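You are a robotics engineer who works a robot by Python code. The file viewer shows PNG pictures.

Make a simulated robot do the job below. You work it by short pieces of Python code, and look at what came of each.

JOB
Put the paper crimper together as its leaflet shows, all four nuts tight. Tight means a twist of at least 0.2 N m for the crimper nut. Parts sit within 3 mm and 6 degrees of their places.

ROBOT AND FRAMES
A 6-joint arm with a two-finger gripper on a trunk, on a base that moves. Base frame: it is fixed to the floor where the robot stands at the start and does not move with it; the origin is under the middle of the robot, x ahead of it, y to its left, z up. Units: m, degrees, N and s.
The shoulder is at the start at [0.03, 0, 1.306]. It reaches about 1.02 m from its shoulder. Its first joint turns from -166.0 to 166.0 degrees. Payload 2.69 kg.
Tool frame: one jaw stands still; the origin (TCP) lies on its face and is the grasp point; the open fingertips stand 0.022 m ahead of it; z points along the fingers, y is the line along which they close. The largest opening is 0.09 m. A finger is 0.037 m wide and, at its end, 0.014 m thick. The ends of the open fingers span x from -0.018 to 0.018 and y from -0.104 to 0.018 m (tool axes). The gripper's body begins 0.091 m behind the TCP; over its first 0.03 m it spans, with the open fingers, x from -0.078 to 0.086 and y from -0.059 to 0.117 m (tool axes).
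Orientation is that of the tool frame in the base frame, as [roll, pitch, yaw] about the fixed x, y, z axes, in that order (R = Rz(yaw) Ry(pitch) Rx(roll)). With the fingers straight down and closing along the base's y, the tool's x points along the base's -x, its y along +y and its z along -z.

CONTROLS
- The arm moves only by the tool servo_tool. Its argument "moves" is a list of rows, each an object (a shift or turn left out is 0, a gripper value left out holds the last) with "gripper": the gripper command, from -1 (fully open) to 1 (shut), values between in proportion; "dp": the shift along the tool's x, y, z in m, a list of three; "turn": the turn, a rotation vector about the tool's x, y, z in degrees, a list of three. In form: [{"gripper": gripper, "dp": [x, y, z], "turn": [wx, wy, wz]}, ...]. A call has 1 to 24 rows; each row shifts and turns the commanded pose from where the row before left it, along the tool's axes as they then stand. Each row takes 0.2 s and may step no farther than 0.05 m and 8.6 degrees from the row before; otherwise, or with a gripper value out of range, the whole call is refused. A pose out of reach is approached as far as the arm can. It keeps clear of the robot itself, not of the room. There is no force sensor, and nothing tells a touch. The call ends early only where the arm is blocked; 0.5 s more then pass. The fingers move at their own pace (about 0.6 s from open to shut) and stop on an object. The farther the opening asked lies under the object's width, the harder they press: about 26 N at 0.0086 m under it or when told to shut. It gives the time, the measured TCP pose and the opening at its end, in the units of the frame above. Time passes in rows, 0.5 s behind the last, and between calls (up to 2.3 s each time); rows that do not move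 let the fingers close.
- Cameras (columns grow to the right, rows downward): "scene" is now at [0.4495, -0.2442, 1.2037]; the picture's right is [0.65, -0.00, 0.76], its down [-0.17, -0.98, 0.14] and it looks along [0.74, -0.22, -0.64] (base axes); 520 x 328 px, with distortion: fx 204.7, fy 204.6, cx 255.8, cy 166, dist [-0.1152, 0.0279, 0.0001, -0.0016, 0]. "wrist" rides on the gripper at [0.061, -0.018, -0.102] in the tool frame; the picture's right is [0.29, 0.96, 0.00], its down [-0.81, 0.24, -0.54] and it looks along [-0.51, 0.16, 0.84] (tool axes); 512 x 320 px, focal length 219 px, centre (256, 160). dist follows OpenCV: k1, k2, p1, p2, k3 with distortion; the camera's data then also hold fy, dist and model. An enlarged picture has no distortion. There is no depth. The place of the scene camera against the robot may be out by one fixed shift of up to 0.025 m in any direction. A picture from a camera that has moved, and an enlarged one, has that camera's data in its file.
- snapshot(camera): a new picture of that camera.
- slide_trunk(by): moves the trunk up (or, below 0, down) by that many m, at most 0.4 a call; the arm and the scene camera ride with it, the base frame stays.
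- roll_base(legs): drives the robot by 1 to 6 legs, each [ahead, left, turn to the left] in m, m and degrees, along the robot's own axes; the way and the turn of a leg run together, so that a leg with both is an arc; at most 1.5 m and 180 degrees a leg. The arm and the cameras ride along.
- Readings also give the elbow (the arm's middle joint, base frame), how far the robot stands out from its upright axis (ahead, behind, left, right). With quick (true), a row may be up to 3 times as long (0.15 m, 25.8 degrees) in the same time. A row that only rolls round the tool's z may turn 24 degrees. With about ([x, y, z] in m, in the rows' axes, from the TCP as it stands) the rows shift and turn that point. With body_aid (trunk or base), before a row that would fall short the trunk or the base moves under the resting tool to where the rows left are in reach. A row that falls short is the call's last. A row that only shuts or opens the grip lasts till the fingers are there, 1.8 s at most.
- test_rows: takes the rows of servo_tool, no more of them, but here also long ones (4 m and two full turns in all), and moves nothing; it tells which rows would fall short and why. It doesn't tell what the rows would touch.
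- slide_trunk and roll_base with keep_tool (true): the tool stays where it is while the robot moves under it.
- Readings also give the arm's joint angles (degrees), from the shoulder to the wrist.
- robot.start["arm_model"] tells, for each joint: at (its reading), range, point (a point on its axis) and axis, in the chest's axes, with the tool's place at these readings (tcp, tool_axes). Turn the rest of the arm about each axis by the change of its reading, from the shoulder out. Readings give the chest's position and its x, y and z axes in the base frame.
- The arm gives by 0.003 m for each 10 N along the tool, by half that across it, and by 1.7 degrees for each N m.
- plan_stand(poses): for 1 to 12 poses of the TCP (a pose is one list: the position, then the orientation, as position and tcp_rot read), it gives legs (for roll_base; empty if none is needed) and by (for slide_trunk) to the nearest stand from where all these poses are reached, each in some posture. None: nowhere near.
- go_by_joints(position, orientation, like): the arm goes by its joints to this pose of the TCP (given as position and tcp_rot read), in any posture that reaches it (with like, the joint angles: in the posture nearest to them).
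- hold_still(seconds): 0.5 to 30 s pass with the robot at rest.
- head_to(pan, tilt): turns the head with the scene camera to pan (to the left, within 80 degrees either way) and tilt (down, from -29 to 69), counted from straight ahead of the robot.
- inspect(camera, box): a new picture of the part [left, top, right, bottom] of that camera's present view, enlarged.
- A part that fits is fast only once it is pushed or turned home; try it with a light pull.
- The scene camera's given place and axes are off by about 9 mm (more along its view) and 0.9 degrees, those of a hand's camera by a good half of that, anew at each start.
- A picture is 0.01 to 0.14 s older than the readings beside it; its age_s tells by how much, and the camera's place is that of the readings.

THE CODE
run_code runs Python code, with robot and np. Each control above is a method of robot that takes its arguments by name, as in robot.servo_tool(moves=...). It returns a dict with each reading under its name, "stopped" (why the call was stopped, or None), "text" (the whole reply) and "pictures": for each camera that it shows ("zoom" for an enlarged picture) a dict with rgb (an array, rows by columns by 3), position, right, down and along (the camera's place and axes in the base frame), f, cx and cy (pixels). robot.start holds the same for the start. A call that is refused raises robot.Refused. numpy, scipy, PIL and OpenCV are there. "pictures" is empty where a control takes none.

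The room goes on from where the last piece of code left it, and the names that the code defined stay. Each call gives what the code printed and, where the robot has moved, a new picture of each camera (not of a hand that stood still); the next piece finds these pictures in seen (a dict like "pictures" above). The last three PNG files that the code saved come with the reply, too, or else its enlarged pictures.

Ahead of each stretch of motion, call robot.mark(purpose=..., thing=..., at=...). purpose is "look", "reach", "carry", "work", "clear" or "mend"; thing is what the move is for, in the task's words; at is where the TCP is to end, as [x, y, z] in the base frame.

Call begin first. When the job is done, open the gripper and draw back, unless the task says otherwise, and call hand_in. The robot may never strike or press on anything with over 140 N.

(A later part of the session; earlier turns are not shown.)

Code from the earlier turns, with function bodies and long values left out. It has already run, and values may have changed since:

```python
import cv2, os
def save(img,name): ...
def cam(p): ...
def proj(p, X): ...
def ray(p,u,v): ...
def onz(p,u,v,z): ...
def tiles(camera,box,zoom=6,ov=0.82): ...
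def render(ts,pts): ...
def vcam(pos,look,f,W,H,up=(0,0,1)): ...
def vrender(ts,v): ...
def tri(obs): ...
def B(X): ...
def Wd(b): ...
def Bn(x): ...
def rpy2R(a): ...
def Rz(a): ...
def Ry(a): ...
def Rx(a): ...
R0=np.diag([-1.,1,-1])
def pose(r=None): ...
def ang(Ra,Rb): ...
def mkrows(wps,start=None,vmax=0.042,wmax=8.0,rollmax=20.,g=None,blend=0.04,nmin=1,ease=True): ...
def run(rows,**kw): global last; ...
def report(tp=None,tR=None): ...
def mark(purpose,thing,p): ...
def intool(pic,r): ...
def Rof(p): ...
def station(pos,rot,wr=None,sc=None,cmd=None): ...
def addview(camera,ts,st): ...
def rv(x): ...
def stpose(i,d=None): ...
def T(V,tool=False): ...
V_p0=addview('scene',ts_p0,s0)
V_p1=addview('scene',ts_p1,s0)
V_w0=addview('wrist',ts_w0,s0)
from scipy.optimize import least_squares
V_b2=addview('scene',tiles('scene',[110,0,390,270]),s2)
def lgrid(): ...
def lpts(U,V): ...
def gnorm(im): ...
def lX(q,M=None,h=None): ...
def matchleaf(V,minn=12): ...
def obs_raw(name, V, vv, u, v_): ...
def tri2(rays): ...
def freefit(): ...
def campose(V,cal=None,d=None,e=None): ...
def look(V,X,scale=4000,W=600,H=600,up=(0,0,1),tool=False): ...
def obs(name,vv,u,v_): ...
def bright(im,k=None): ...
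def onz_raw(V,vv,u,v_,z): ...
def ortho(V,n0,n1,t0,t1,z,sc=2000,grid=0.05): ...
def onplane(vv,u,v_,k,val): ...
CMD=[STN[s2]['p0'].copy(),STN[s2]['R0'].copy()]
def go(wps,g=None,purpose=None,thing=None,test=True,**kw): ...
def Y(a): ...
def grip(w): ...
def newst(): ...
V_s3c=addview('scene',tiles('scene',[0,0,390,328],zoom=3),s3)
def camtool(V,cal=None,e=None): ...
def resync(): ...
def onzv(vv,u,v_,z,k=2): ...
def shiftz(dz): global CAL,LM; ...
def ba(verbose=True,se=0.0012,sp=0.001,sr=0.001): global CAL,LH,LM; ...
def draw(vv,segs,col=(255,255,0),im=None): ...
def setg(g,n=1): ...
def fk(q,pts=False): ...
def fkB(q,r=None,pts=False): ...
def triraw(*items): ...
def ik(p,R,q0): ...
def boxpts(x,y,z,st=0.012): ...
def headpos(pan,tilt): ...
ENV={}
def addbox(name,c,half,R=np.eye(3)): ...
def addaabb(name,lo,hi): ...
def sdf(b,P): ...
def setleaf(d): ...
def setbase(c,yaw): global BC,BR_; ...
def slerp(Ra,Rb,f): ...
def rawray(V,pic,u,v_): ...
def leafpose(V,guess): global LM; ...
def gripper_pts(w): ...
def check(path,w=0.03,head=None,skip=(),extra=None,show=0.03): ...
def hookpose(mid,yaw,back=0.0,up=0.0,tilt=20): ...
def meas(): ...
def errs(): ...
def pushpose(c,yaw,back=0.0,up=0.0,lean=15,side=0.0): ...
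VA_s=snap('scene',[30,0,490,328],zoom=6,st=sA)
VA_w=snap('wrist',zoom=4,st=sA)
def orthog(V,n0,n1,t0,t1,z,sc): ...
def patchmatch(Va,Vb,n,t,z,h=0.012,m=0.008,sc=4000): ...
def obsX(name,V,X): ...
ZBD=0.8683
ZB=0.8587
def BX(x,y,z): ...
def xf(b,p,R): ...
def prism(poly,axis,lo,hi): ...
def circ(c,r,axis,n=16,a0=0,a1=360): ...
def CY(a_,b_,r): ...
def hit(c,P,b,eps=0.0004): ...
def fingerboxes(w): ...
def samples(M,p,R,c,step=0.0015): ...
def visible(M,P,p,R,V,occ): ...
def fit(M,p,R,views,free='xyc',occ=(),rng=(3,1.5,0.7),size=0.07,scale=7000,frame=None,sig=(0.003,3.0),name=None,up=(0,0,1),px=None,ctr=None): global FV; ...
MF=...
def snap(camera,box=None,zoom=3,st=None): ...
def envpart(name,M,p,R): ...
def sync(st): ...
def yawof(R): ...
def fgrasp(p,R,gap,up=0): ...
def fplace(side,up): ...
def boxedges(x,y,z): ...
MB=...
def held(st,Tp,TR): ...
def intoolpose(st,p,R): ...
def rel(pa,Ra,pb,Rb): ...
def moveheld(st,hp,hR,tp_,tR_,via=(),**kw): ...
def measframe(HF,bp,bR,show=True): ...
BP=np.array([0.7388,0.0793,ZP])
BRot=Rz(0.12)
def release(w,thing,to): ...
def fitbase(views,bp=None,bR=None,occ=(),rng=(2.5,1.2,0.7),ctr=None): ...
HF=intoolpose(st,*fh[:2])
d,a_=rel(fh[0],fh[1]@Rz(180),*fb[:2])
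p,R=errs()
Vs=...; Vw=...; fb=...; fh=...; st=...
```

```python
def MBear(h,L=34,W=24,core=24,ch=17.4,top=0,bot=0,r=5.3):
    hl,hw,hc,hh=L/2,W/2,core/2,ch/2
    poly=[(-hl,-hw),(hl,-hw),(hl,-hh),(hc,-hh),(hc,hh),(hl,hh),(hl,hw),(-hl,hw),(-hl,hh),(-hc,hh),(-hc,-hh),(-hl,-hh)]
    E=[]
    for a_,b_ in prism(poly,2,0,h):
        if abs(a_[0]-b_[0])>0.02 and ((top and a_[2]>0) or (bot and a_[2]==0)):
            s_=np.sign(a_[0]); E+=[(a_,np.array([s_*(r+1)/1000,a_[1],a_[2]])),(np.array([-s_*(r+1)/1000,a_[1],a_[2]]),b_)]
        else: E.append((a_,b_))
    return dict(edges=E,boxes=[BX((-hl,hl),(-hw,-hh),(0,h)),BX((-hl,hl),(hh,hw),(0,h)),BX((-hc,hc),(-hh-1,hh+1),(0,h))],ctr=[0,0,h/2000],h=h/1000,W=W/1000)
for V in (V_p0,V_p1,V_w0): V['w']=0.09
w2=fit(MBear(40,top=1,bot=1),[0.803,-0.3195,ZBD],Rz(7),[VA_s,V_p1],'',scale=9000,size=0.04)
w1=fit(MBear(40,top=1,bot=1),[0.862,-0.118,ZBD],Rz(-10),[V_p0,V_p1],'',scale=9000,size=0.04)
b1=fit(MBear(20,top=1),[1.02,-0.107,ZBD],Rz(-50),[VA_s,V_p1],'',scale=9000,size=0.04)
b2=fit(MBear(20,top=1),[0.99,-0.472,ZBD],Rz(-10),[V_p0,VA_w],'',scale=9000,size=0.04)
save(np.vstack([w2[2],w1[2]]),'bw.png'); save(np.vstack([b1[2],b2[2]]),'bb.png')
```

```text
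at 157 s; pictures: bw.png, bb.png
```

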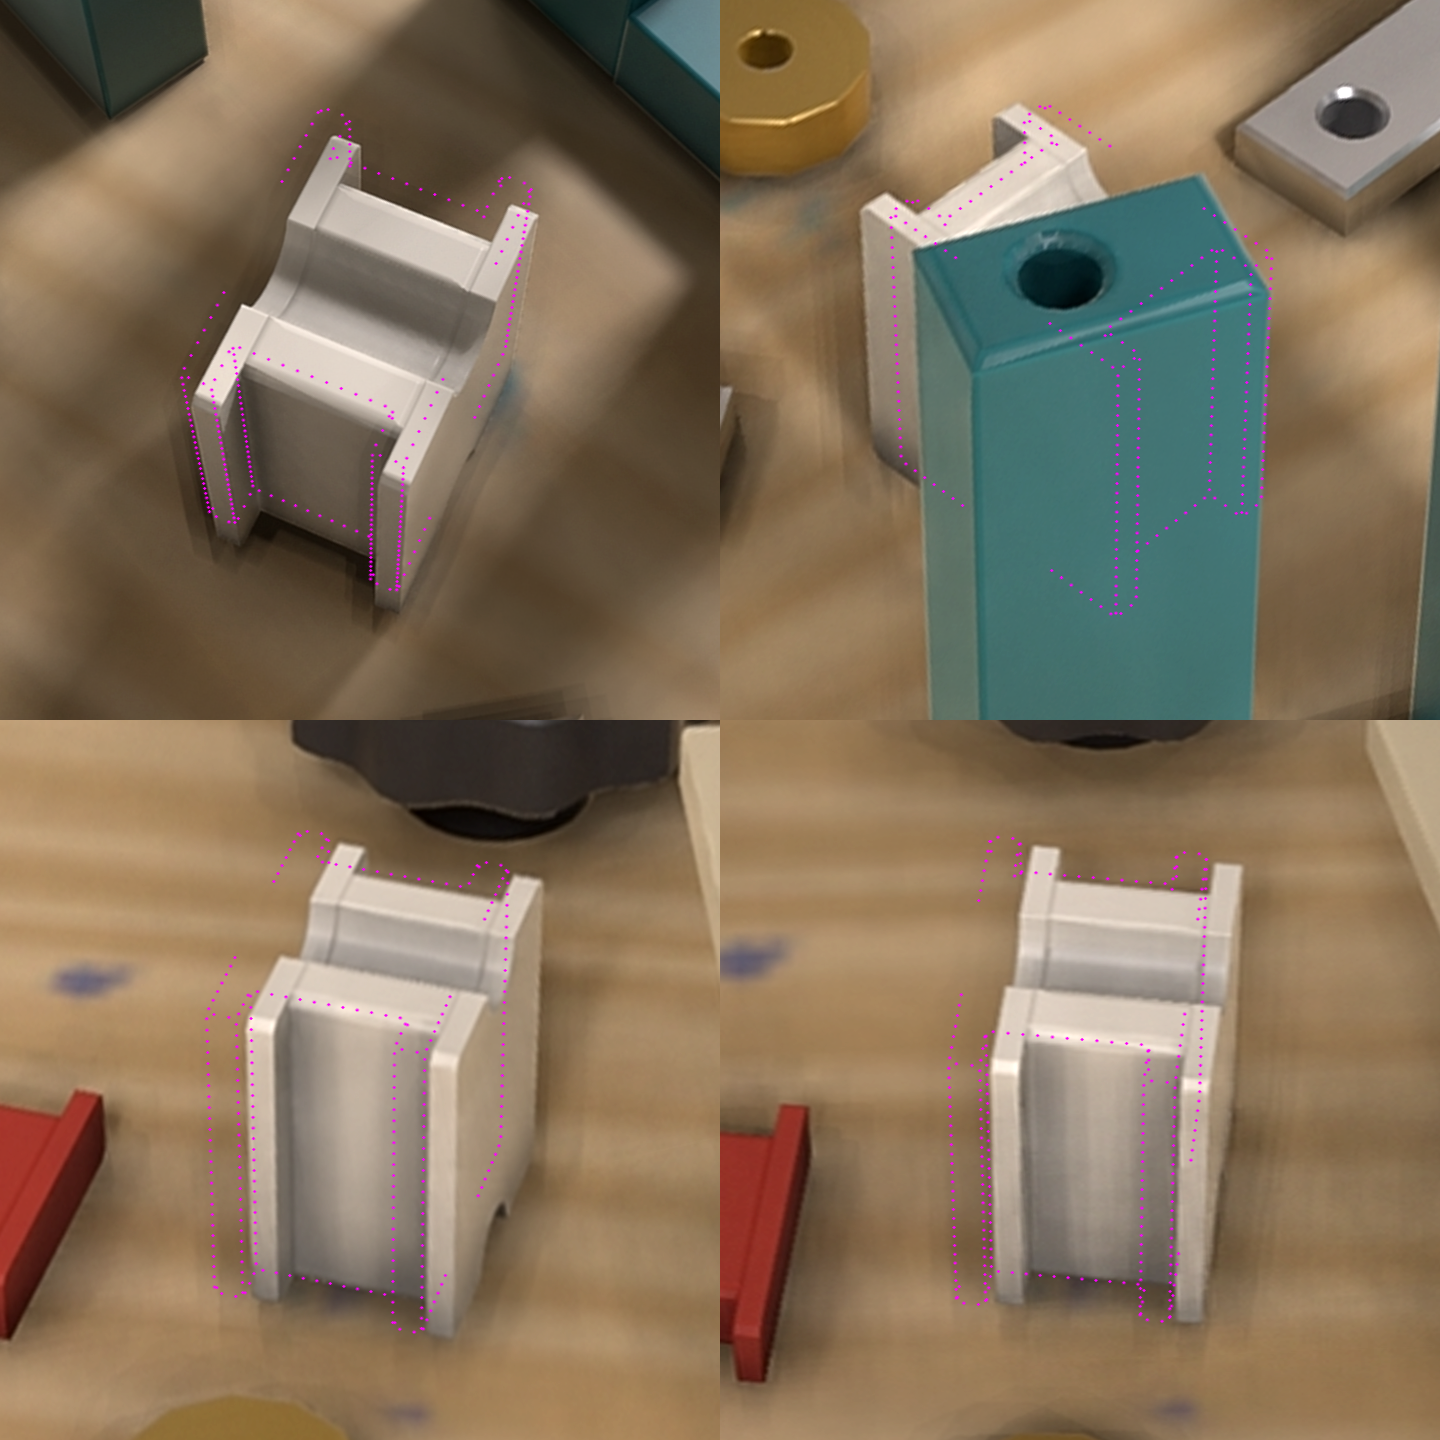

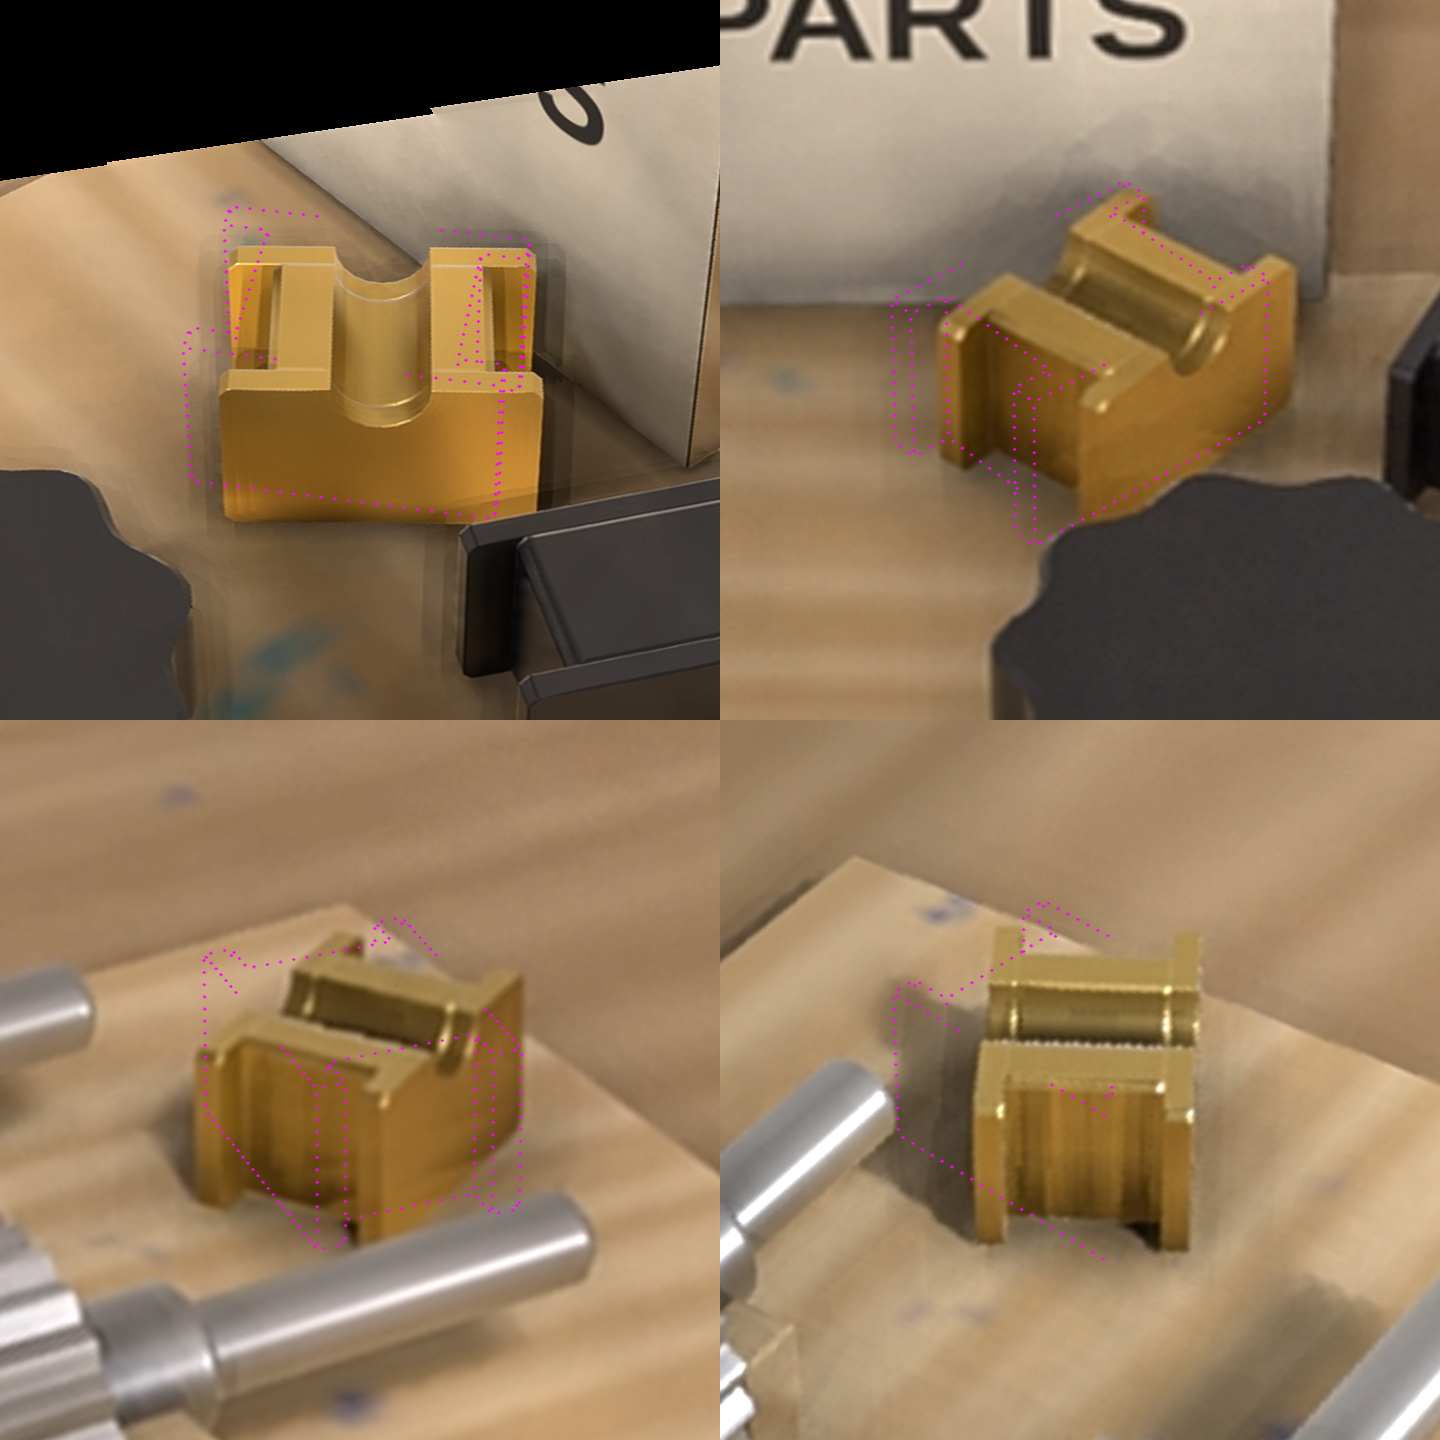

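```python
def edgeobs(M,p,R,V,v_,im,rg,scale,occ=()):
    E=M['edges']; si=[];fr=[]
    for i,(a_,b_) in enumerate(E):
        k=max(1,int(np.linalg.norm(b_-a_)/0.001)); si+=[i]*k; fr+=list((np.arange(k)+0.5)/k)
    si=np.array(si); fr=np.array(fr)[:,None]; E=np.array(E); P=E[si,0]*(1-fr)+E[si,1]*fr; D=E[si,1]-E[si,0]; D/=np.linalg.norm(D,axis=1)[:,None]
    ok=visible(M,P,p,R,V,occ); si,fr,P,D=si[ok],fr[ok],P[ok],D[ok]
    uv,_=proj(v_,p+P@R.T); tg=proj(v_,p+(P+D*1e-3)@R.T)[0]-uv; ln=np.linalg.norm(tg,axis=1); tg/=ln[:,None]; nr=tg[:,::-1]*[1,-1]
    m=int(rg*scale/1000)+2; ss=np.arange(-m,m+1)
    G=(uv[:,None,None]+ss[None,:,None,None]*nr[:,None,None]+np.arange(-3,4)[None,None,:,None]*tg[:,None,None]).astype(np.float32).reshape(len(P),-1,2)
    pr=cv2.remap(im,G[...,0],G[...,1],cv2.INTER_LINEAR).reshape(len(P),len(ss),7,3); good=(pr.max(3).min((1,2))>np.log(12.5))&(ln>0.25*scale/1000); pr=pr.mean(2)
    g=np.linalg.norm(pr[:,2:]-pr[:,:-2],axis=2); gw=np.minimum(g,0.25+0.1*g)*np.exp(-0.5*(ss[1:-1]/(0.8*m))**2)
    j=gw[:,1:-1].argmax(1)+1; ar=np.arange(len(P)); g0,g1,g2=g[ar,j-1],g[ar,j],g[ar,j+1]
    off=ss[1:-1][j]+np.clip(0.5*(g0-g2)/np.minimum(g0-2*g1+g2,-1e-6),-1,1); good&=(g1>0.03)&(g1>=g0)&(g1>=g2)
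    return v_,si[good],fr[good],(uv+off[:,None]*nr)[good],nr[good],np.minimum(g1[good]/0.15,1)**0.5
def fitdims(Mf,par,items,rng=(1.5,1,0.6,0.5),scale=9000,size=0.05,z=None):
    par=np.array(par,float); par0=par.copy(); k=len(par); x=np.r_[par,np.concatenate([[p[0]*1000,p[1]*1000,yawof(R)] for p,R,_ in items])]
    def po(x,i): return np.array([x[k+3*i]/1000,x[k+3*i+1]/1000,items[i][0][2]]),Rz(x[k+3*i+2])
    vs=[[look(V,p+R@Mf(*par)['ctr'],scale,int(2*size*scale),int(2*size*scale)) for V in Vs] for p,R,Vs in items]
    ims=[[cv2.GaussianBlur(np.log(v_['rgb'].astype(np.float32)+12),(0,0),1.2) for v_ in l] for l in vs]
    for rg in rng:
        M=Mf(*x[:k]); O=[(i,edgeobs(M,*po(x,i),V,v_,im,rg,scale)) for i in range(len(items)) for V,v_,im in zip(items[i][2],vs[i],ims[i])]
        def res(x):
            E=np.array(Mf(*x[:k])['edges']); out=[(x[:k]-par0)/2]
            for i,(v_,si,fr,q,nr,w) in O:
                p,R=po(x,i); P=E[si,0]*(1-fr)+E[si,1]*fr; out.append(((proj(v_,p+P@R.T)[0]-q)*nr).sum(1)*w/(scale*0.00025*max(1,rg)))
            return np.concatenate(out)
        x=least_squares(res,x,loss='cauchy').x
    print('dims',np.round(x[:k],2),'poses',np.round(x[k:].reshape(-1,3),1).tolist()); return x[:k],[po(x,i) for i in range(len(items))]
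w2=fit(MBear(38,top=1,bot=1),[0.8055,-0.3195,ZBD],Rz(7),[VA_s],'xyc',scale=9000,size=0.04,rng=(2,1,0.6))
w1=fit(MBear(38,top=1,bot=1),[0.863,-0.1225,ZBD],Rz(-10),[V_p0,V_p1,V_w0],'xyc',scale=9000,size=0.04,rng=(2,1,0.6))
dw,pw=fitdims(lambda h,L,W,c,ch:MBear(h,L,W,c,ch,1,1),[38,34,24,24,17.4],[(w2[0],w2[1],[VA_s]),(w1[0],w1[1],[V_p0,V_p1,V_w0])])
b1=fit(MBear(20,top=1),[1.018,-0.1125,ZBD],Rz(-43),[VA_s,V_p1],'xyc',scale=9000,size=0.04,rng=(3,2,1,0.6))
b2=fit(MBear(20,top=1),[0.987,-0.4735,ZBD],Rz(-48),[V_p0,VA_w,V_p1],'xyc',scale=9000,size=0.04,rng=(3,2,1,0.6))
db,pb=fitdims(lambda h,L,W,c,ch:MBear(h,L,W,c,ch,1,0),[20,34,24,24,17.4],[(b1[0],b1[1],[VA_s,V_p1]),(b2[0],b2[1],[V_p0,VA_w,V_p1])])
save(np.vstack([np.hstack([fit(MBear(*dw,1,1),*pw[0],[VA_s],'',scale=9000,size=0.03)[2],fit(MBear(*dw,1,1),*pw[1],[V_p0,V_w0],'',scale=9000,size=0.03)[2]]),np.hstack([fit(MBear(*db,1,0),*pb[0],[VA_s],'',scale=9000,size=0.03)[2],fit(MBear(*db,1,0),*pb[1],[V_p0,VA_w],'',scale=9000,size=0.03)[2]])]),'bb.png')
```

```text
fit  p [ 0.8053 -0.3208  0.8683] d mm [-0.23 -1.33  0.  ] deg [ 0.    0.   -0.69] n [123] inl 0.83
fit  p [ 0.8622 -0.1219  0.8683] d mm [-0.8   0.59  0.  ] deg [ 0.    0.   -0.35] n [130, 130, 90] inl 0.81
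dims [38.81 34.27 23.4  24.06 17.04] poses [[805.4, -320.7, 7.0], [861.6, -122.1, -10.5]]
fit  p [ 1.0195 -0.1112  0.8683] d mm [1.48 1.28 0.  ] deg [0.   0.   2.05] n [141, 48] inl 0.83
fit  p [ 0.9868 -0.4719  0.8683] d mm [-0.23  1.57  0.  ] deg [ 0.    0.   -2.17] n [36, 31, 48] inl 0.86
dims [19.61 34.13 23.36 24.   16.75] poses [[1019.5, -111.1, -40.7], [987.4, -472.2, -52.0]]
at 157 s; pictures: bb.png
```

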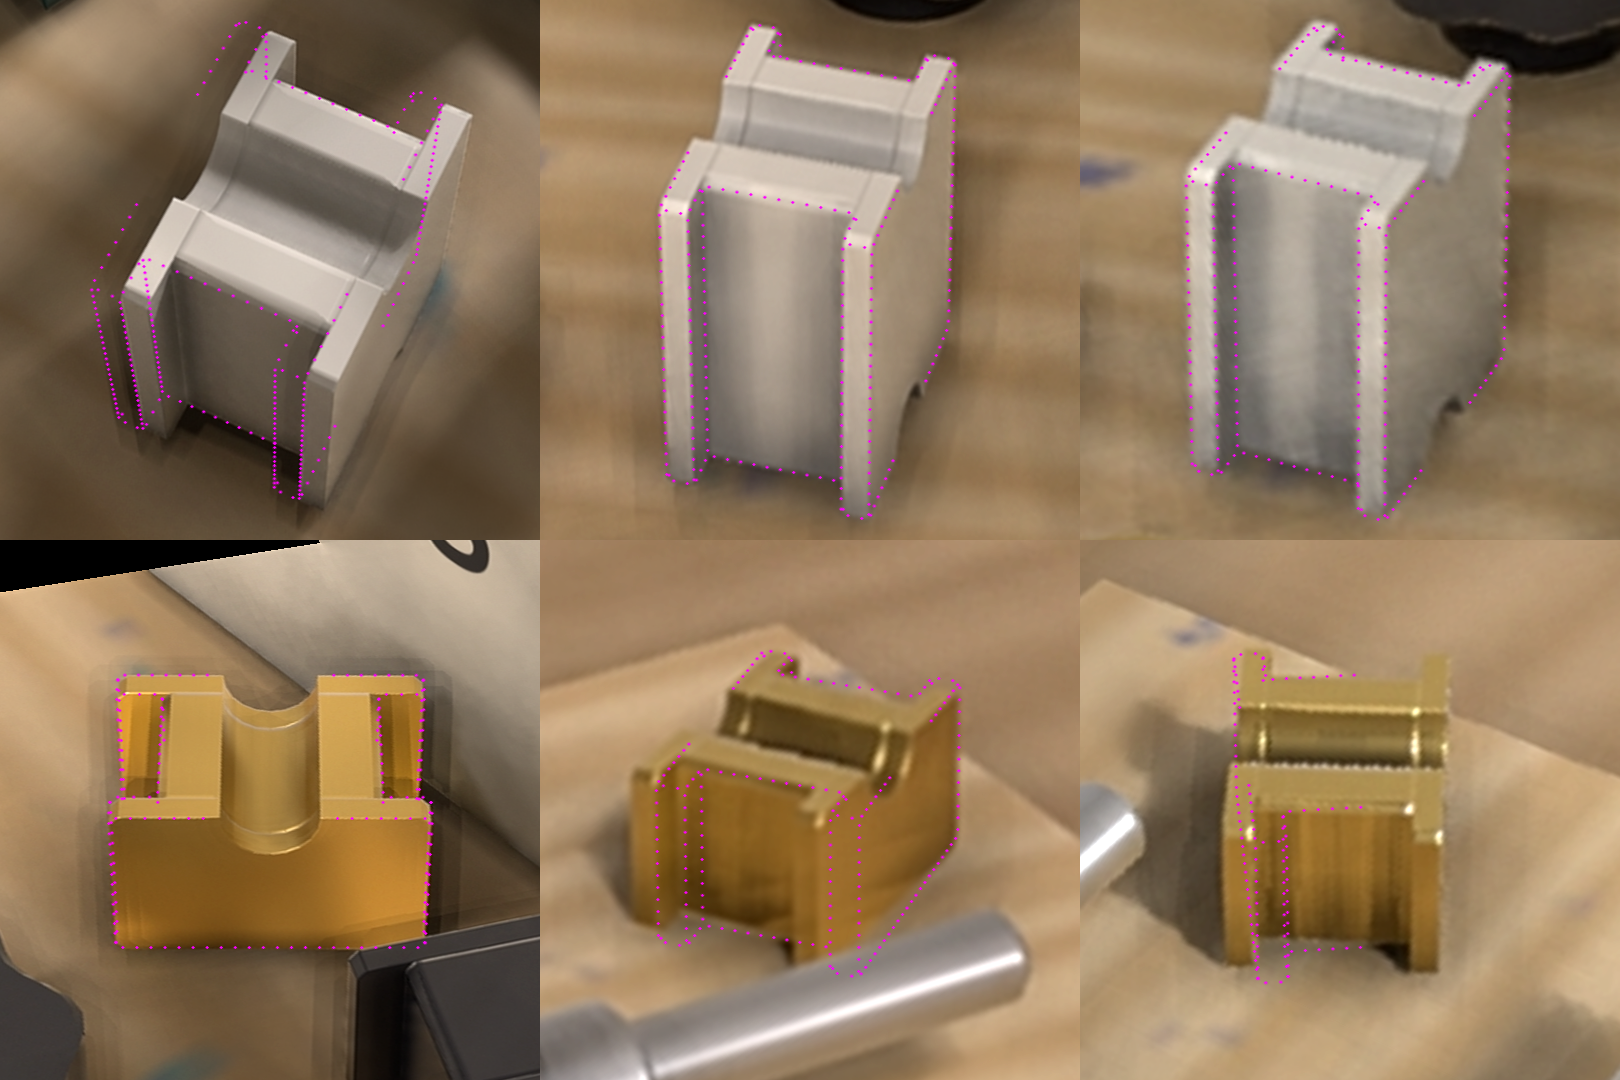

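```python
def coarse(M,p,R,views,dxy=5,dyaw=8,occ=(),scale=6000,size=0.06,step=0.5,ystep=2,frame=None):
    p=np.array(p,float); N=int(2*size*scale); pre=[]; F=np.eye(3) if frame is None else frame
    for V in views:
        v_=look(V,p+R@np.array(M['ctr']),scale,N,N); im=cv2.GaussianBlur(np.log(v_['rgb'].astype(np.float32)+12),(0,0),1.5)
        gx=cv2.Sobel(im,-1,1,0)/4; gy=cv2.Sobel(im,-1,0,1)/4; bad=cv2.dilate((v_['rgb'].sum(2)==0).astype(np.uint8),np.ones((9,9)))>0; gx[bad]=0; gy[bad]=0
        P,D=samples(M,p,R,v_['position']); ok=visible(M,P,p,R,V,occ); pre.append((v_,gx,gy,P[ok],D[ok]))
    g=np.arange(-dxy,dxy+1e-6,step)/1000; dd=np.array([[a_,b_,0] for a_ in g for b_ in g])@F.T; best=[]
    for yw in np.arange(-dyaw,dyaw+1e-6,ystep):
        Rr=rv(F[:,2]*np.radians(yw))@R; sc=np.zeros(len(dd))
        for v_,gx,gy,P,D in pre:
            if not len(P): continue
            Pw=p+P@Rr.T; uv0=proj(v_,Pw)[0]; tg=proj(v_,Pw+D@Rr.T*1e-3)[0]-uv0; ln=np.linalg.norm(tg,axis=1); tg/=ln[:,None]; nr=tg[:,::-1]*[1,-1]
            uv=proj(v_,Pw[None]+dd[:,None])[0].astype(np.float32)
            a_=cv2.remap(gx,uv[...,0],uv[...,1],cv2.INTER_LINEAR); b_=cv2.remap(gy,uv[...,0],uv[...,1],cv2.INTER_LINEAR)
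            m=np.linalg.norm(a_*nr[None,:,0,None]+b_*nr[None,:,1,None],axis=2); sc+=(np.tanh(m/0.12)*np.minimum(ln/(scale/1000),1)).sum(1)
        j=sc.argmax(); best.append((sc[j],p+dd[j],Rr))
    _,p,R=max(best,key=lambda b:b[0]); return p,R
def locate(M,p,R,views,name='',dxy=5,dyaw=8,occ=(),free='xyc',scale=9000,size=0.03,**kw):
    p2,R2=coarse(M,p,R,views,dxy,dyaw,occ,size=size+0.012)
    o=fit(M,p2,R2,views,free,occ,rng=(0.9,0.6),scale=scale,size=size,**kw,name=name+' (coarse %s, yaw %.1f)'%(np.round((p2-p)[:2]*1000,1),yawof(R2))); return o
MBR=MBear(19.8,34,23.4,24,17.3,1,0); MWH=MBear(38.8,34,23.4,24,17.3,1,1); MBK=MBear(19.8,34,23.4,24,17.3,0,1); MRD=MBear(8,34,23.4,24,17.3,0,0)
PT={}
PT['brass1']=locate(MBR,*pb[0],[VA_s,V_p1],'brass1'); PT['brass2']=locate(MBR,[0.987,-0.4735,ZBD],Rz(-48),[V_p0,V_p1],'brass2')
PT['white1']=locate(MWH,*pw[1],[V_p0,V_p1,V_w0],'white1'); PT['white2']=locate(MWH,*pw[0],[VA_s],'white2')
PT['black1']=locate(MBK,[1.015,-0.155,ZBD],Rz(-25),[VA_s,V_p1,V_p0],'black1',dxy=7,dyaw=14); PT['black2']=locate(MBK,[0.758,-0.078,ZBD],Rz(-68),[VA_s,V_p1,V_w0],'black2',dxy=7,dyaw=14)
PT['red1']=locate(MRD,[0.856,-0.070,ZBD],Rz(-10),[V_p0,V_p1,V_w0],'red1',dxy=7,dyaw=10); PT['red2']=locate(MRD,[0.821,-0.484,ZBD],Rz(13),[VA_s],'red2',dxy=7,dyaw=10)
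save(np.vstack([np.hstack([PT[k][2][:,:540] for k in ks]) for ks in (['brass1','brass2','white1','white2'],['black1','black2','red1','red2'])])[::1],'parts.png')
```

```text
fit brass1 (coarse [0. 0.], yaw -40.7) p [ 1.0195 -0.1112  0.8683] d mm [-0.06 -0.05  0.  ] deg [ 0.   0.  -0.1] n [154, 76] inl 0.88
fit brass2 (coarse [3. 2.], yaw -56.0) p [ 0.9892 -0.4715  0.8683] d mm [-0.75 -0.04  0.  ] deg [ 0.    0.   -2.77] n [51, 69] inl 0.92
fit white1 (coarse [0. 0.], yaw -10.5) p [ 0.8616 -0.1221  0.8683] d mm [-0.02 -0.01  0.  ] deg [ 0.    0.   -0.16] n [160, 170, 121] inl 0.93
fit white2 (coarse [-0.5  3. ], yaw 7.0) p [ 0.8049 -0.3175  0.8683] d mm [-0.01  0.12  0.  ] deg [ 0.   0.  -0.5] n [208] inl 0.96
fit black1 (coarse [ 0.5 -2.5], yaw -25.0) p [ 1.0154 -0.1576  0.8683] d mm [-0.06 -0.13  0.  ] deg [ 0.    0.   -0.45] n [149, 66, 61] inl 0.85
fit black2 (coarse [-4.  -0.5], yaw -70.0) p [ 0.754  -0.0785  0.8683] d mm [-0.   -0.01  0.  ] deg [0.   0.   0.05] n [125, 111, 56] inl 0.87
fit red1 (coarse [ 0. -3.], yaw -10.0) p [ 0.8559 -0.0729  0.8683] d mm [-0.13  0.08  0.  ] deg [0.   0.   0.28] n [63, 101, 25] inl 0.90
fit red2 (coarse [-0.5 -2. ], yaw 13.0) p [ 0.8206 -0.4862  0.8683] d mm [ 0.12 -0.21  0.  ] deg [0.   0.   0.05] n [115] inl 0.88
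at 157 s; pictures: none, as the robot has not moved
```

View /workdir/runs/start0/parts.png

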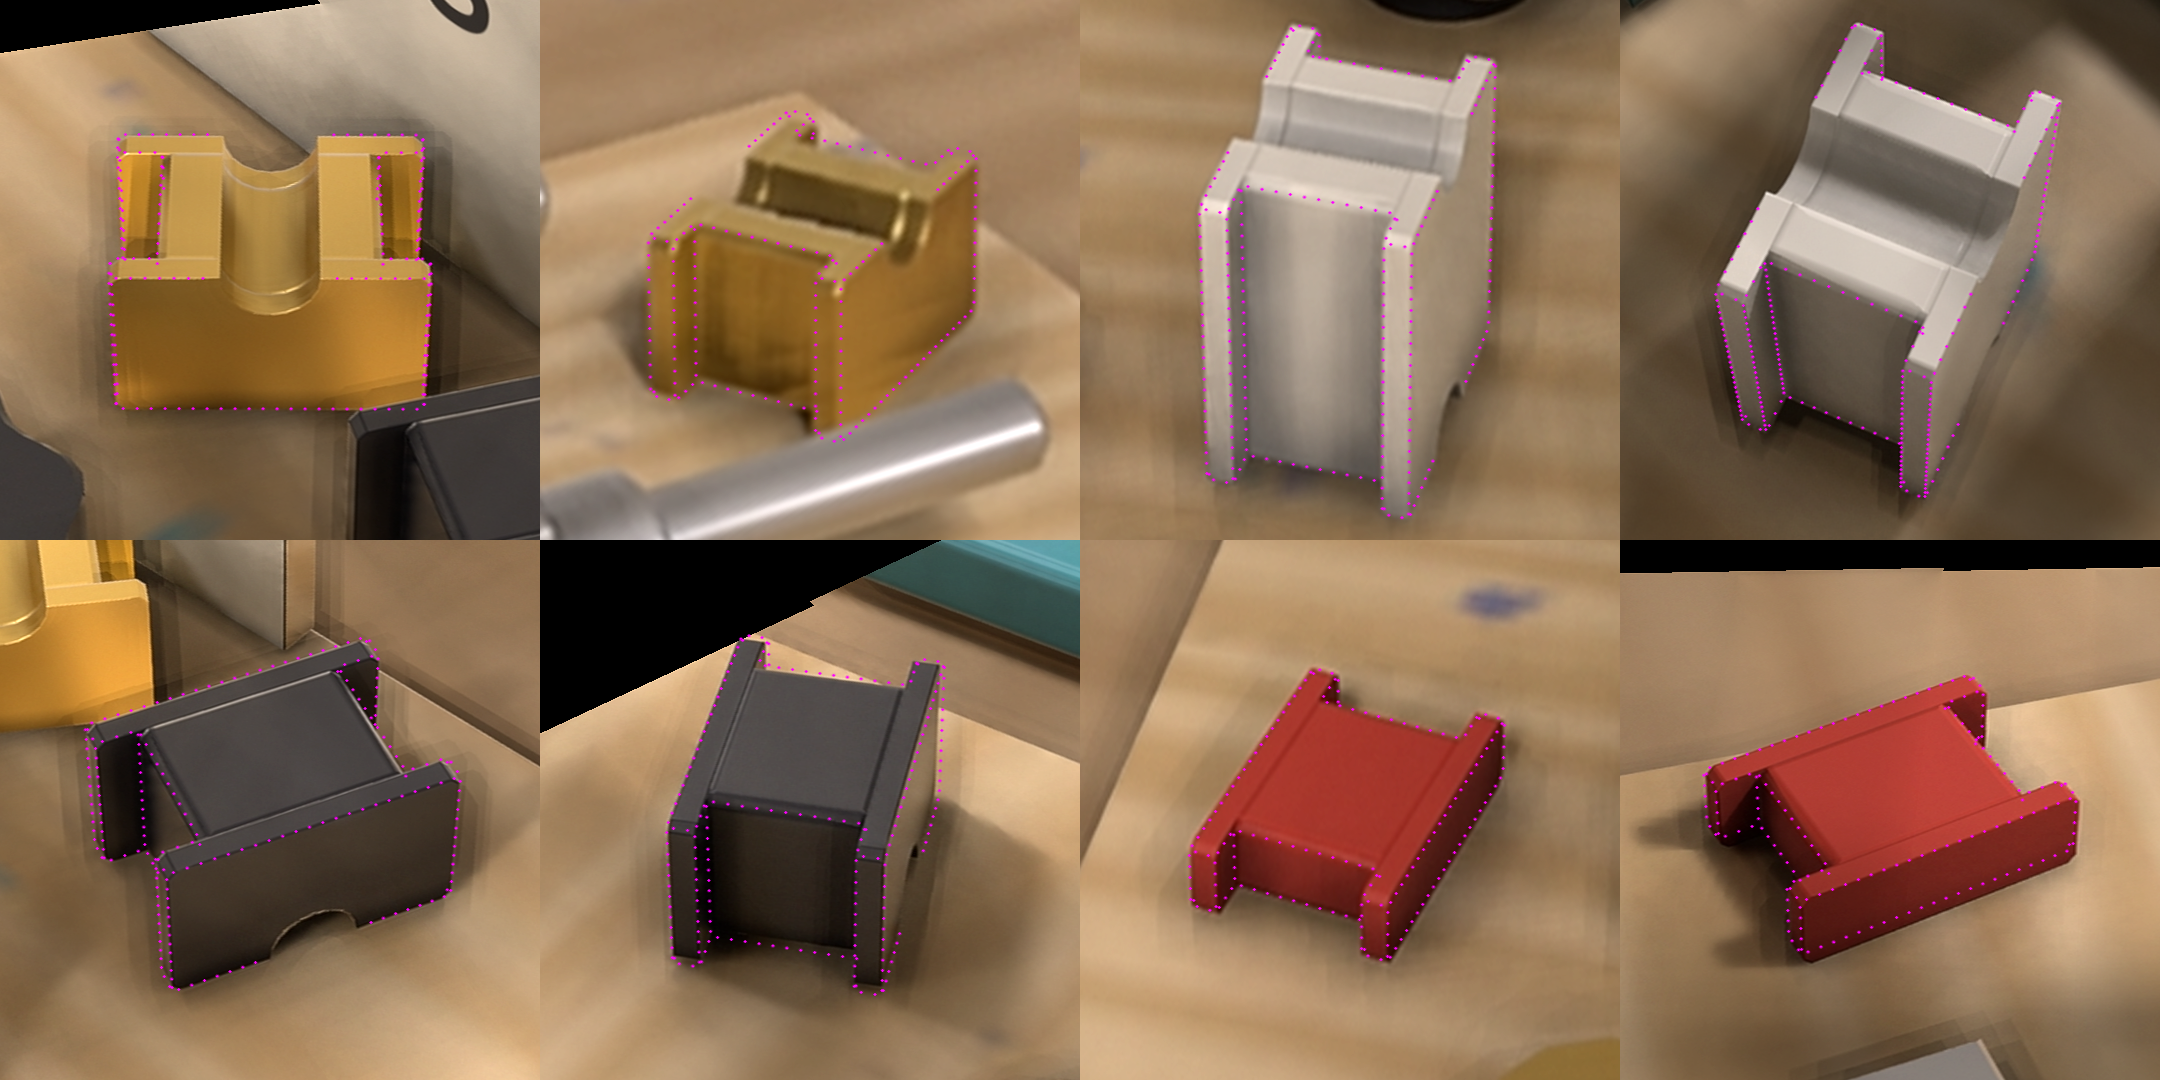

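```python
MBK=MBear(19,34,23.4,24,17.3,0,1); MRD=MBear(10,34,23.4,24,17.3,0,0)
MOD=dict(brass1=MBR,brass2=MBR,white1=MWH,white2=MWH,black1=MBK,black2=MBK,red1=MRD,red2=MRD)
ENV.pop('white2',None)
for k in MOD: envpart(k,MOD[k],*PT[k][:2])
envpart('fR',MF,BP+BRot@[0,-0.08,0],BRot); setbase(BP[:2],0.12)
addaabb('sign',[1.0435,-0.136,ZB],[1.051,-0.044,0.964]); addaabb('board',[0.711,-0.503,ZB],[1.05,-0.043,ZBD]); addaabb('bench',[0.671,-0.635,0.8],[1.245,0.527,ZB])
for i in range(3): addbox('wheel:%d'%i,[0.948,-0.124,ZBD+0.015],[0.0255,0.0145,0.015],Rz(60*i))
for nm,n_,t1 in [('rollA',0.929,-0.462),('rollB',0.9995,-0.44)]:
    addaabb(nm+':0',[n_-0.02,-0.394,0.876],[n_+0.02,-0.293,0.917]); addaabb(nm+':1',[n_-0.0075,t1,0.888],[n_+0.0075,-0.249,0.904])
    for j,t_ in enumerate((-0.286,-0.401)): addaabb('cradle%s%d'%(nm,j),[n_-0.018,t_-0.005,ZBD],[n_+0.018,t_+0.005,0.896])
addbox('table:0',[0.846,-0.183,ZBD+0.025],[0.045,0.025,0.025],Rz(10))
for nm,(n_,t_) in dict(nutA=(0.7318,-0.1869),nutB=(0.808,-0.1116),nutC=(0.8735,-0.328),nutD=(0.871,-0.419)).items(): addbox(nm+':0',[n_,t_,ZBD+0.005],[0.012,0.012,0.005])
addbox('strapA:0',[0.86,-0.26,ZBD+0.003],[0.039,0.009,0.003],Rz(40.6)); addbox('strapB:0',[0.826,-0.408,ZBD+0.003],[0.039,0.009,0.003],Rz(-83.6))
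def bgrasp(M,p,R,flip,gap,tipz,shift=0,tilt=0,up=0,roll=0):
    """fixed pad on the bearing's +y face (flip: -y); tipz = height of the tip's middle above the bearing's bottom"""
    Rb=R@Rz(180) if flip else R; Rt=Rb@Rx(roll)@Ry(tilt)@R0
    tip=p+Rb@[shift,M['W']/2+0.0007+gap,tipz]
    return tip-Rt@[0,0,0.022+up],Rt
def clear1(p,R,w,skip=()):
    G=gripper_pts(w); o=[]
    for n in ('fix','mov','body'):
        pts=p+G[n]@R.T
        for e,b in ENV.items():
            if any(e.startswith(s_) for s_ in skip): continue
            o.append((sdf(b,pts).min(),n,e))
    return sorted(o)[:3]
res_=[]
for shift in (0,-0.004,-0.008,-0.012):
  for tilt in (0,-8,-15):
    for tipz in (0.004,):
        p,R=bgrasp(MBR,*PT['brass1'][:2],0,0.0015,tipz+0.018*abs(np.sin(np.radians(tilt)))*0.3,shift,tilt)
        print(shift,tilt,[(round(d*1000,1),n,e) for d,n,e in clear1(p,R,0.029,['brass1','board','bench'])])
print(PT['brass1'][1])
```

```text
0 0 [(np.float64(-3.5), 'fix', 'sign'), (np.float64(-0.9), 'mov', 'black1:2'), (np.float64(-0.8), 'mov', 'black1:1')]
0 -8 [(np.float64(-3.6), 'fix', 'sign'), (np.float64(-0.5), 'mov', 'black1:1'), (np.float64(1.6), 'mov', 'black1:2')]
0 -15 [(np.float64(-3.7), 'fix', 'sign'), (np.float64(-0.1), 'mov', 'black1:1'), (np.float64(1.9), 'mov', 'black1:2')]
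-0.004 0 [(np.float64(-2.6), 'fix', 'sign'), (np.float64(-1.1), 'mov', 'black1:1'), (np.float64(0.1), 'mov', 'black1:2')]
-0.004 -8 [(np.float64(-3.5), 'fix', 'sign'), (np.float64(0.6), 'mov', 'black1:1'), (np.float64(2.4), 'mov', 'black1:2')]
-0.004 -15 [(np.float64(-3.0), 'fix', 'sign'), (np.float64(0.7), 'mov', 'wheel:0'), (np.float64(0.9), 'mov', 'black1:1')]
-0.008 0 [(np.float64(-3.3), 'fix', 'sign'), (np.float64(-0.8), 'mov', 'black1:1'), (np.float64(3.2), 'mov', 'black1:2')]
-0.008 -8 [(np.float64(-3.3), 'fix', 'sign'), (np.float64(0.6), 'mov', 'wheel:0'), (np.float64(1.7), 'mov', 'black1:1')]
-0.008 -15 [(np.float64(-2.9), 'fix', 'sign'), (np.float64(-1.6), 'mov', 'wheel:0'), (np.float64(2.0), 'mov', 'black1:1')]
-0.012 0 [(np.float64(-0.7), 'fix', 'sign'), (np.float64(1.3), 'mov', 'wheel:0'), (np.float64(1.8), 'mov', 'black1:1')]
-0.012 -8 [(np.float64(-1.2), 'fix', 'sign'), (np.float64(-0.8), 'mov', 'wheel:0'), (np.float64(1.2), 'mov', 'wheel:1')]
-0.012 -15 [(np.float64(-2.4), 'mov', 'wheel:0'), (np.float64(-1.6), 'mov', 'wheel:1'), (np.float64(0.1), 'fix', 'sign')]
[[ 0.7566  0.6539  0.    ]
 [-0.6539  0.7566  0.    ]
 [ 0.      0.      1.    ]]
at 157 s; pictures: none, as the robot has not moved
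```

```python
Vw=snap('wrist',[230,100,420,320],zoom=4,st=st)
a=look(Vw,[0.018,0.012,-0.04],9000,700,900,up=(0,0,-1),tool=True)
segs=[[[0.018,y,z] for z in (-0.08,0.022)] for y in (0.0,0.01,0.02,0.03)]+[[[0.018,y,z] for y in (0,0.03)] for z in (0.02,0,-0.02,-0.04,-0.06,-0.07)]
b=look(V_s3c,[-0.018,0.012,-0.015],9000,700,900,up=(0,0,-1),tool=True); print(camtool(V_s3c)[0],camtool(V_b2)[0])
segs2=[[[-0.018,y,z] for z in (-0.05,0.022)] for y in (0.0,0.01,0.02)]+[[[-0.018,y,z] for y in (0,0.02)] for z in (0.02,0,-0.02,-0.04)]
save(np.hstack([draw(a,segs),draw(b,segs2)]),'fing.png')
```

```text
[-0.0298  0.0493 -0.039 ] [-0.0217  0.0305 -0.0388]
at 157 s; pictures: fing.png
```

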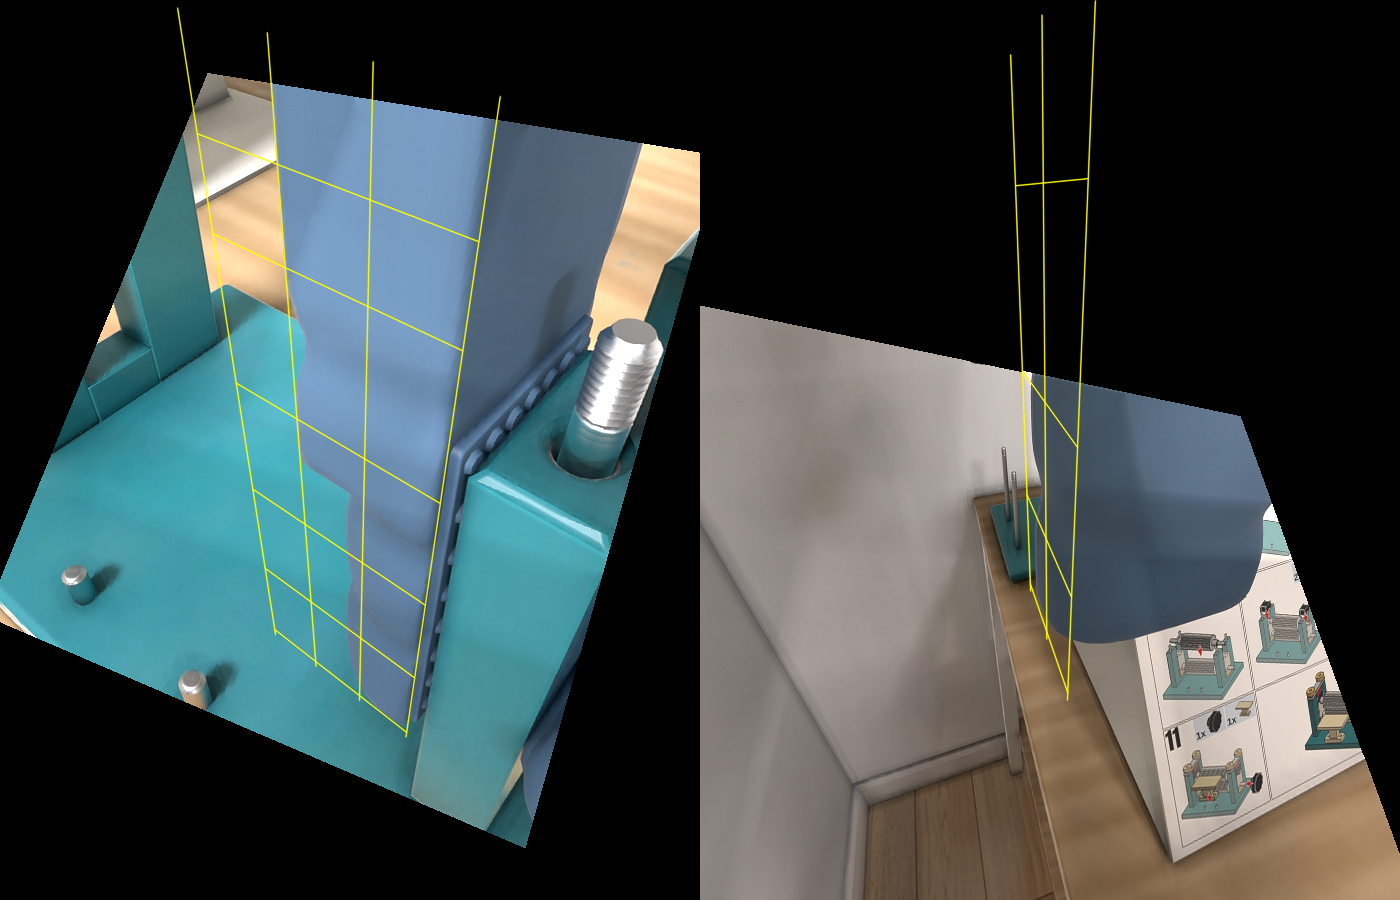

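```python
def gripper_pts(w):
    parts={}; f=[]
    for z in np.r_[0.022,0.018,np.arange(0.014,-0.091,-0.004)]:
        th=0.006 if z>0.02 else 0.0105 if z>0.015 else 0.0128 if z>-0.028 else 0.0205
        for x,y in [(x,y) for x in np.linspace(-.015,.015,7) for y in (0,th)]+[(x,y) for x in (-.0175,.0175) for y in np.linspace(0.001,th-0.0025,4)]: f.append([x,y,z])
    parts['fix']=np.array(f)
    piv=np.array([-0.055,-0.084]); Lf=0.10
    tip=np.array([-w-0.008,piv[1]+np.sqrt(Lf**2-(w+0.008-0.055)**2)]); d=(tip-piv)/np.linalg.norm(tip-piv); nn=np.array([d[1],-d[0]])
    mv=[]
    for s_ in np.linspace(0,1,22):
        c=piv+(tip-piv)*s_; rad=0.016*(1-s_)+0.008*s_
        for o in ([nn*rad,-nn*rad]+([d*rad,(d+nn)*rad*.707,(d-nn)*rad*.707] if s_==1 else [])):
            for x in np.linspace(-.012,.012,7): mv.append([x,*(c+o)])
            for x in (-.016,.016): mv.append([x,*(c+o*0.7)])
        for x in (-.018,.018): mv.append([x,*c])
    parts['mov']=np.array(mv)
    parts['body']=boxpts((-.064,.086),(-.059,.075),(-.165,-.091),.012)
    return parts
for shift in (-0.004,-0.008,-0.011):
  for tilt in (0,-6,-12):
    for roll in (0,3):
        p,R=bgrasp(MBR,*PT['brass1'][:2],0,0.001,0.005,shift,tilt,0,roll)
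        print(shift,tilt,roll,[(round(float(d)*1000,1),n,e) for d,n,e in clear1(p,R,0.028,['brass1','board','bench'])])
```

```text
-0.004 0 0 [(-3.0, 'fix', 'sign'), (0.0, 'mov', 'black1:1'), (2.6, 'mov', 'black1:2')]
-0.004 0 3 [(-3.7, 'fix', 'sign'), (-0.3, 'mov', 'black1:1'), (1.3, 'mov', 'black1:2')]
-0.004 -6 0 [(-2.5, 'fix', 'sign'), (0.8, 'mov', 'black1:1'), (3.4, 'mov', 'black1:2')]
-0.004 -6 3 [(-0.7, 'fix', 'sign'), (0.3, 'mov', 'black1:1'), (3.0, 'mov', 'black1:2')]
-0.004 -12 0 [(-0.1, 'fix', 'sign'), (1.4, 'mov', 'black1:1'), (4.3, 'mov', 'wheel:0')]
-0.004 -12 3 [(0.3, 'fix', 'sign'), (0.6, 'mov', 'black1:1'), (3.3, 'mov', 'wheel:0')]
-0.008 0 0 [(-3.7, 'fix', 'sign'), (1.6, 'mov', 'black1:1'), (5.7, 'mov', 'black1:2')]
-0.008 0 3 [(-1.9, 'fix', 'sign'), (-0.1, 'mov', 'black1:1'), (5.2, 'mov', 'black1:2')]
-0.008 -6 0 [(0.5, 'fix', 'sign'), (2.0, 'mov', 'black1:1'), (4.5, 'mov', 'wheel:0')]
-0.008 -6 3 [(1.6, 'mov', 'black1:1'), (2.3, 'fix', 'sign'), (2.5, 'mov', 'wheel:0')]
-0.008 -12 0 [(1.5, 'mov', 'wheel:0'), (2.9, 'fix', 'sign'), (3.1, 'mov', 'black1:1')]
-0.008 -12 3 [(0.4, 'mov', 'wheel:0'), (2.7, 'mov', 'black1:1'), (3.3, 'fix', 'sign')]
-0.011 0 0 [(-1.4, 'fix', 'sign'), (3.3, 'mov', 'black1:1'), (4.1, 'mov', 'wheel:0')]
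-0.011 0 3 [(0.4, 'fix', 'sign'), (2.8, 'mov', 'black1:1'), (3.3, 'mov', 'wheel:0')]
-0.011 -6 0 [(2.2, 'mov', 'wheel:0'), (2.8, 'fix', 'sign'), (4.4, 'mov', 'black1:1')]
-0.011 -6 3 [(0.5, 'mov', 'wheel:0'), (4.2, 'mov', 'black1:1'), (4.5, 'mov', 'wheel:1')]
-0.011 -12 0 [(0.4, 'mov', 'wheel:0'), (2.5, 'mov', 'wheel:1'), (5.2, 'fix', 'sign')]
-0.011 -12 3 [(-1.6, 'mov', 'wheel:0'), (1.2, 'mov', 'wheel:1'), (5.2, 'mov', 'black1:1')]
at 157 s; pictures: none, as the robot has not moved
```

```python
def MRoll(long,Ls=94,Ll=114,sh=67.5):
    e=Ll if long else Ls
    cyl=[CY((0,sh+1,0),(0,Ls-1,0),5),CY((0,-sh-1,0),(0,-e+1,0),5),CY((0,51,0),(0,sh-1,0),7.5),CY((0,-51,0),(0,-sh+1,0),7.5),CY((0,-49,0),(0,49,0),19.5)]
    E=circ((0,Ls-0.5,0),5,1,10,20,160)+circ((0,-e+0.5,0),5,1,10,20,160)+circ((0,sh-0.3,0),7.5,1,10,20,160)+circ((0,-sh+0.3,0),7.5,1,10,20,160)+circ((0,50,0),19,1,16,10,170)+circ((0,-50,0),19,1,16,10,170)
    return dict(cyl=cyl,edges=E,boxes=[BX((-18,18),(-49,49),(-8,8)),BX((-8,8),(-49,49),(-18,18)),BX((-13.5,13.5),(-49,49),(-13.5,13.5))],ctr=[0,0,0])
MRA=MRoll(1); MRB=MRoll(0)
ra=fit(MRA,[0.929,-0.3435,0.896],np.eye(3),[VA_s,V_p1,VA_w],'xyzc',scale=5000,size=0.125,name='rollA',rng=(3,1.5,0.8))
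rb=fit(MRB,[0.9995,-0.3435,0.896],np.eye(3),[VA_s,V_p1,VA_w],'xyzc',scale=5000,size=0.125,name='rollB',rng=(3,1.5,0.8))
save(np.vstack([ra[2][300:950,:1250],ra[2][300:950,1250:2500],rb[2][300:950,1250:2500]]),'roll.png')
```

```text
fit rollA p [ 0.9286 -0.3448  0.8942] d mm [-0.42 -1.29 -1.79] deg [0.  0.  0.2] n [205, 181, 145] inl 0.63
fit rollB p [ 0.9992 -0.3453  0.894 ] d mm [-0.27 -1.84 -2.01] deg [0.   0.   0.69] n [105, 155, 138] inl 0.64
at 157 s; pictures: roll.png
```

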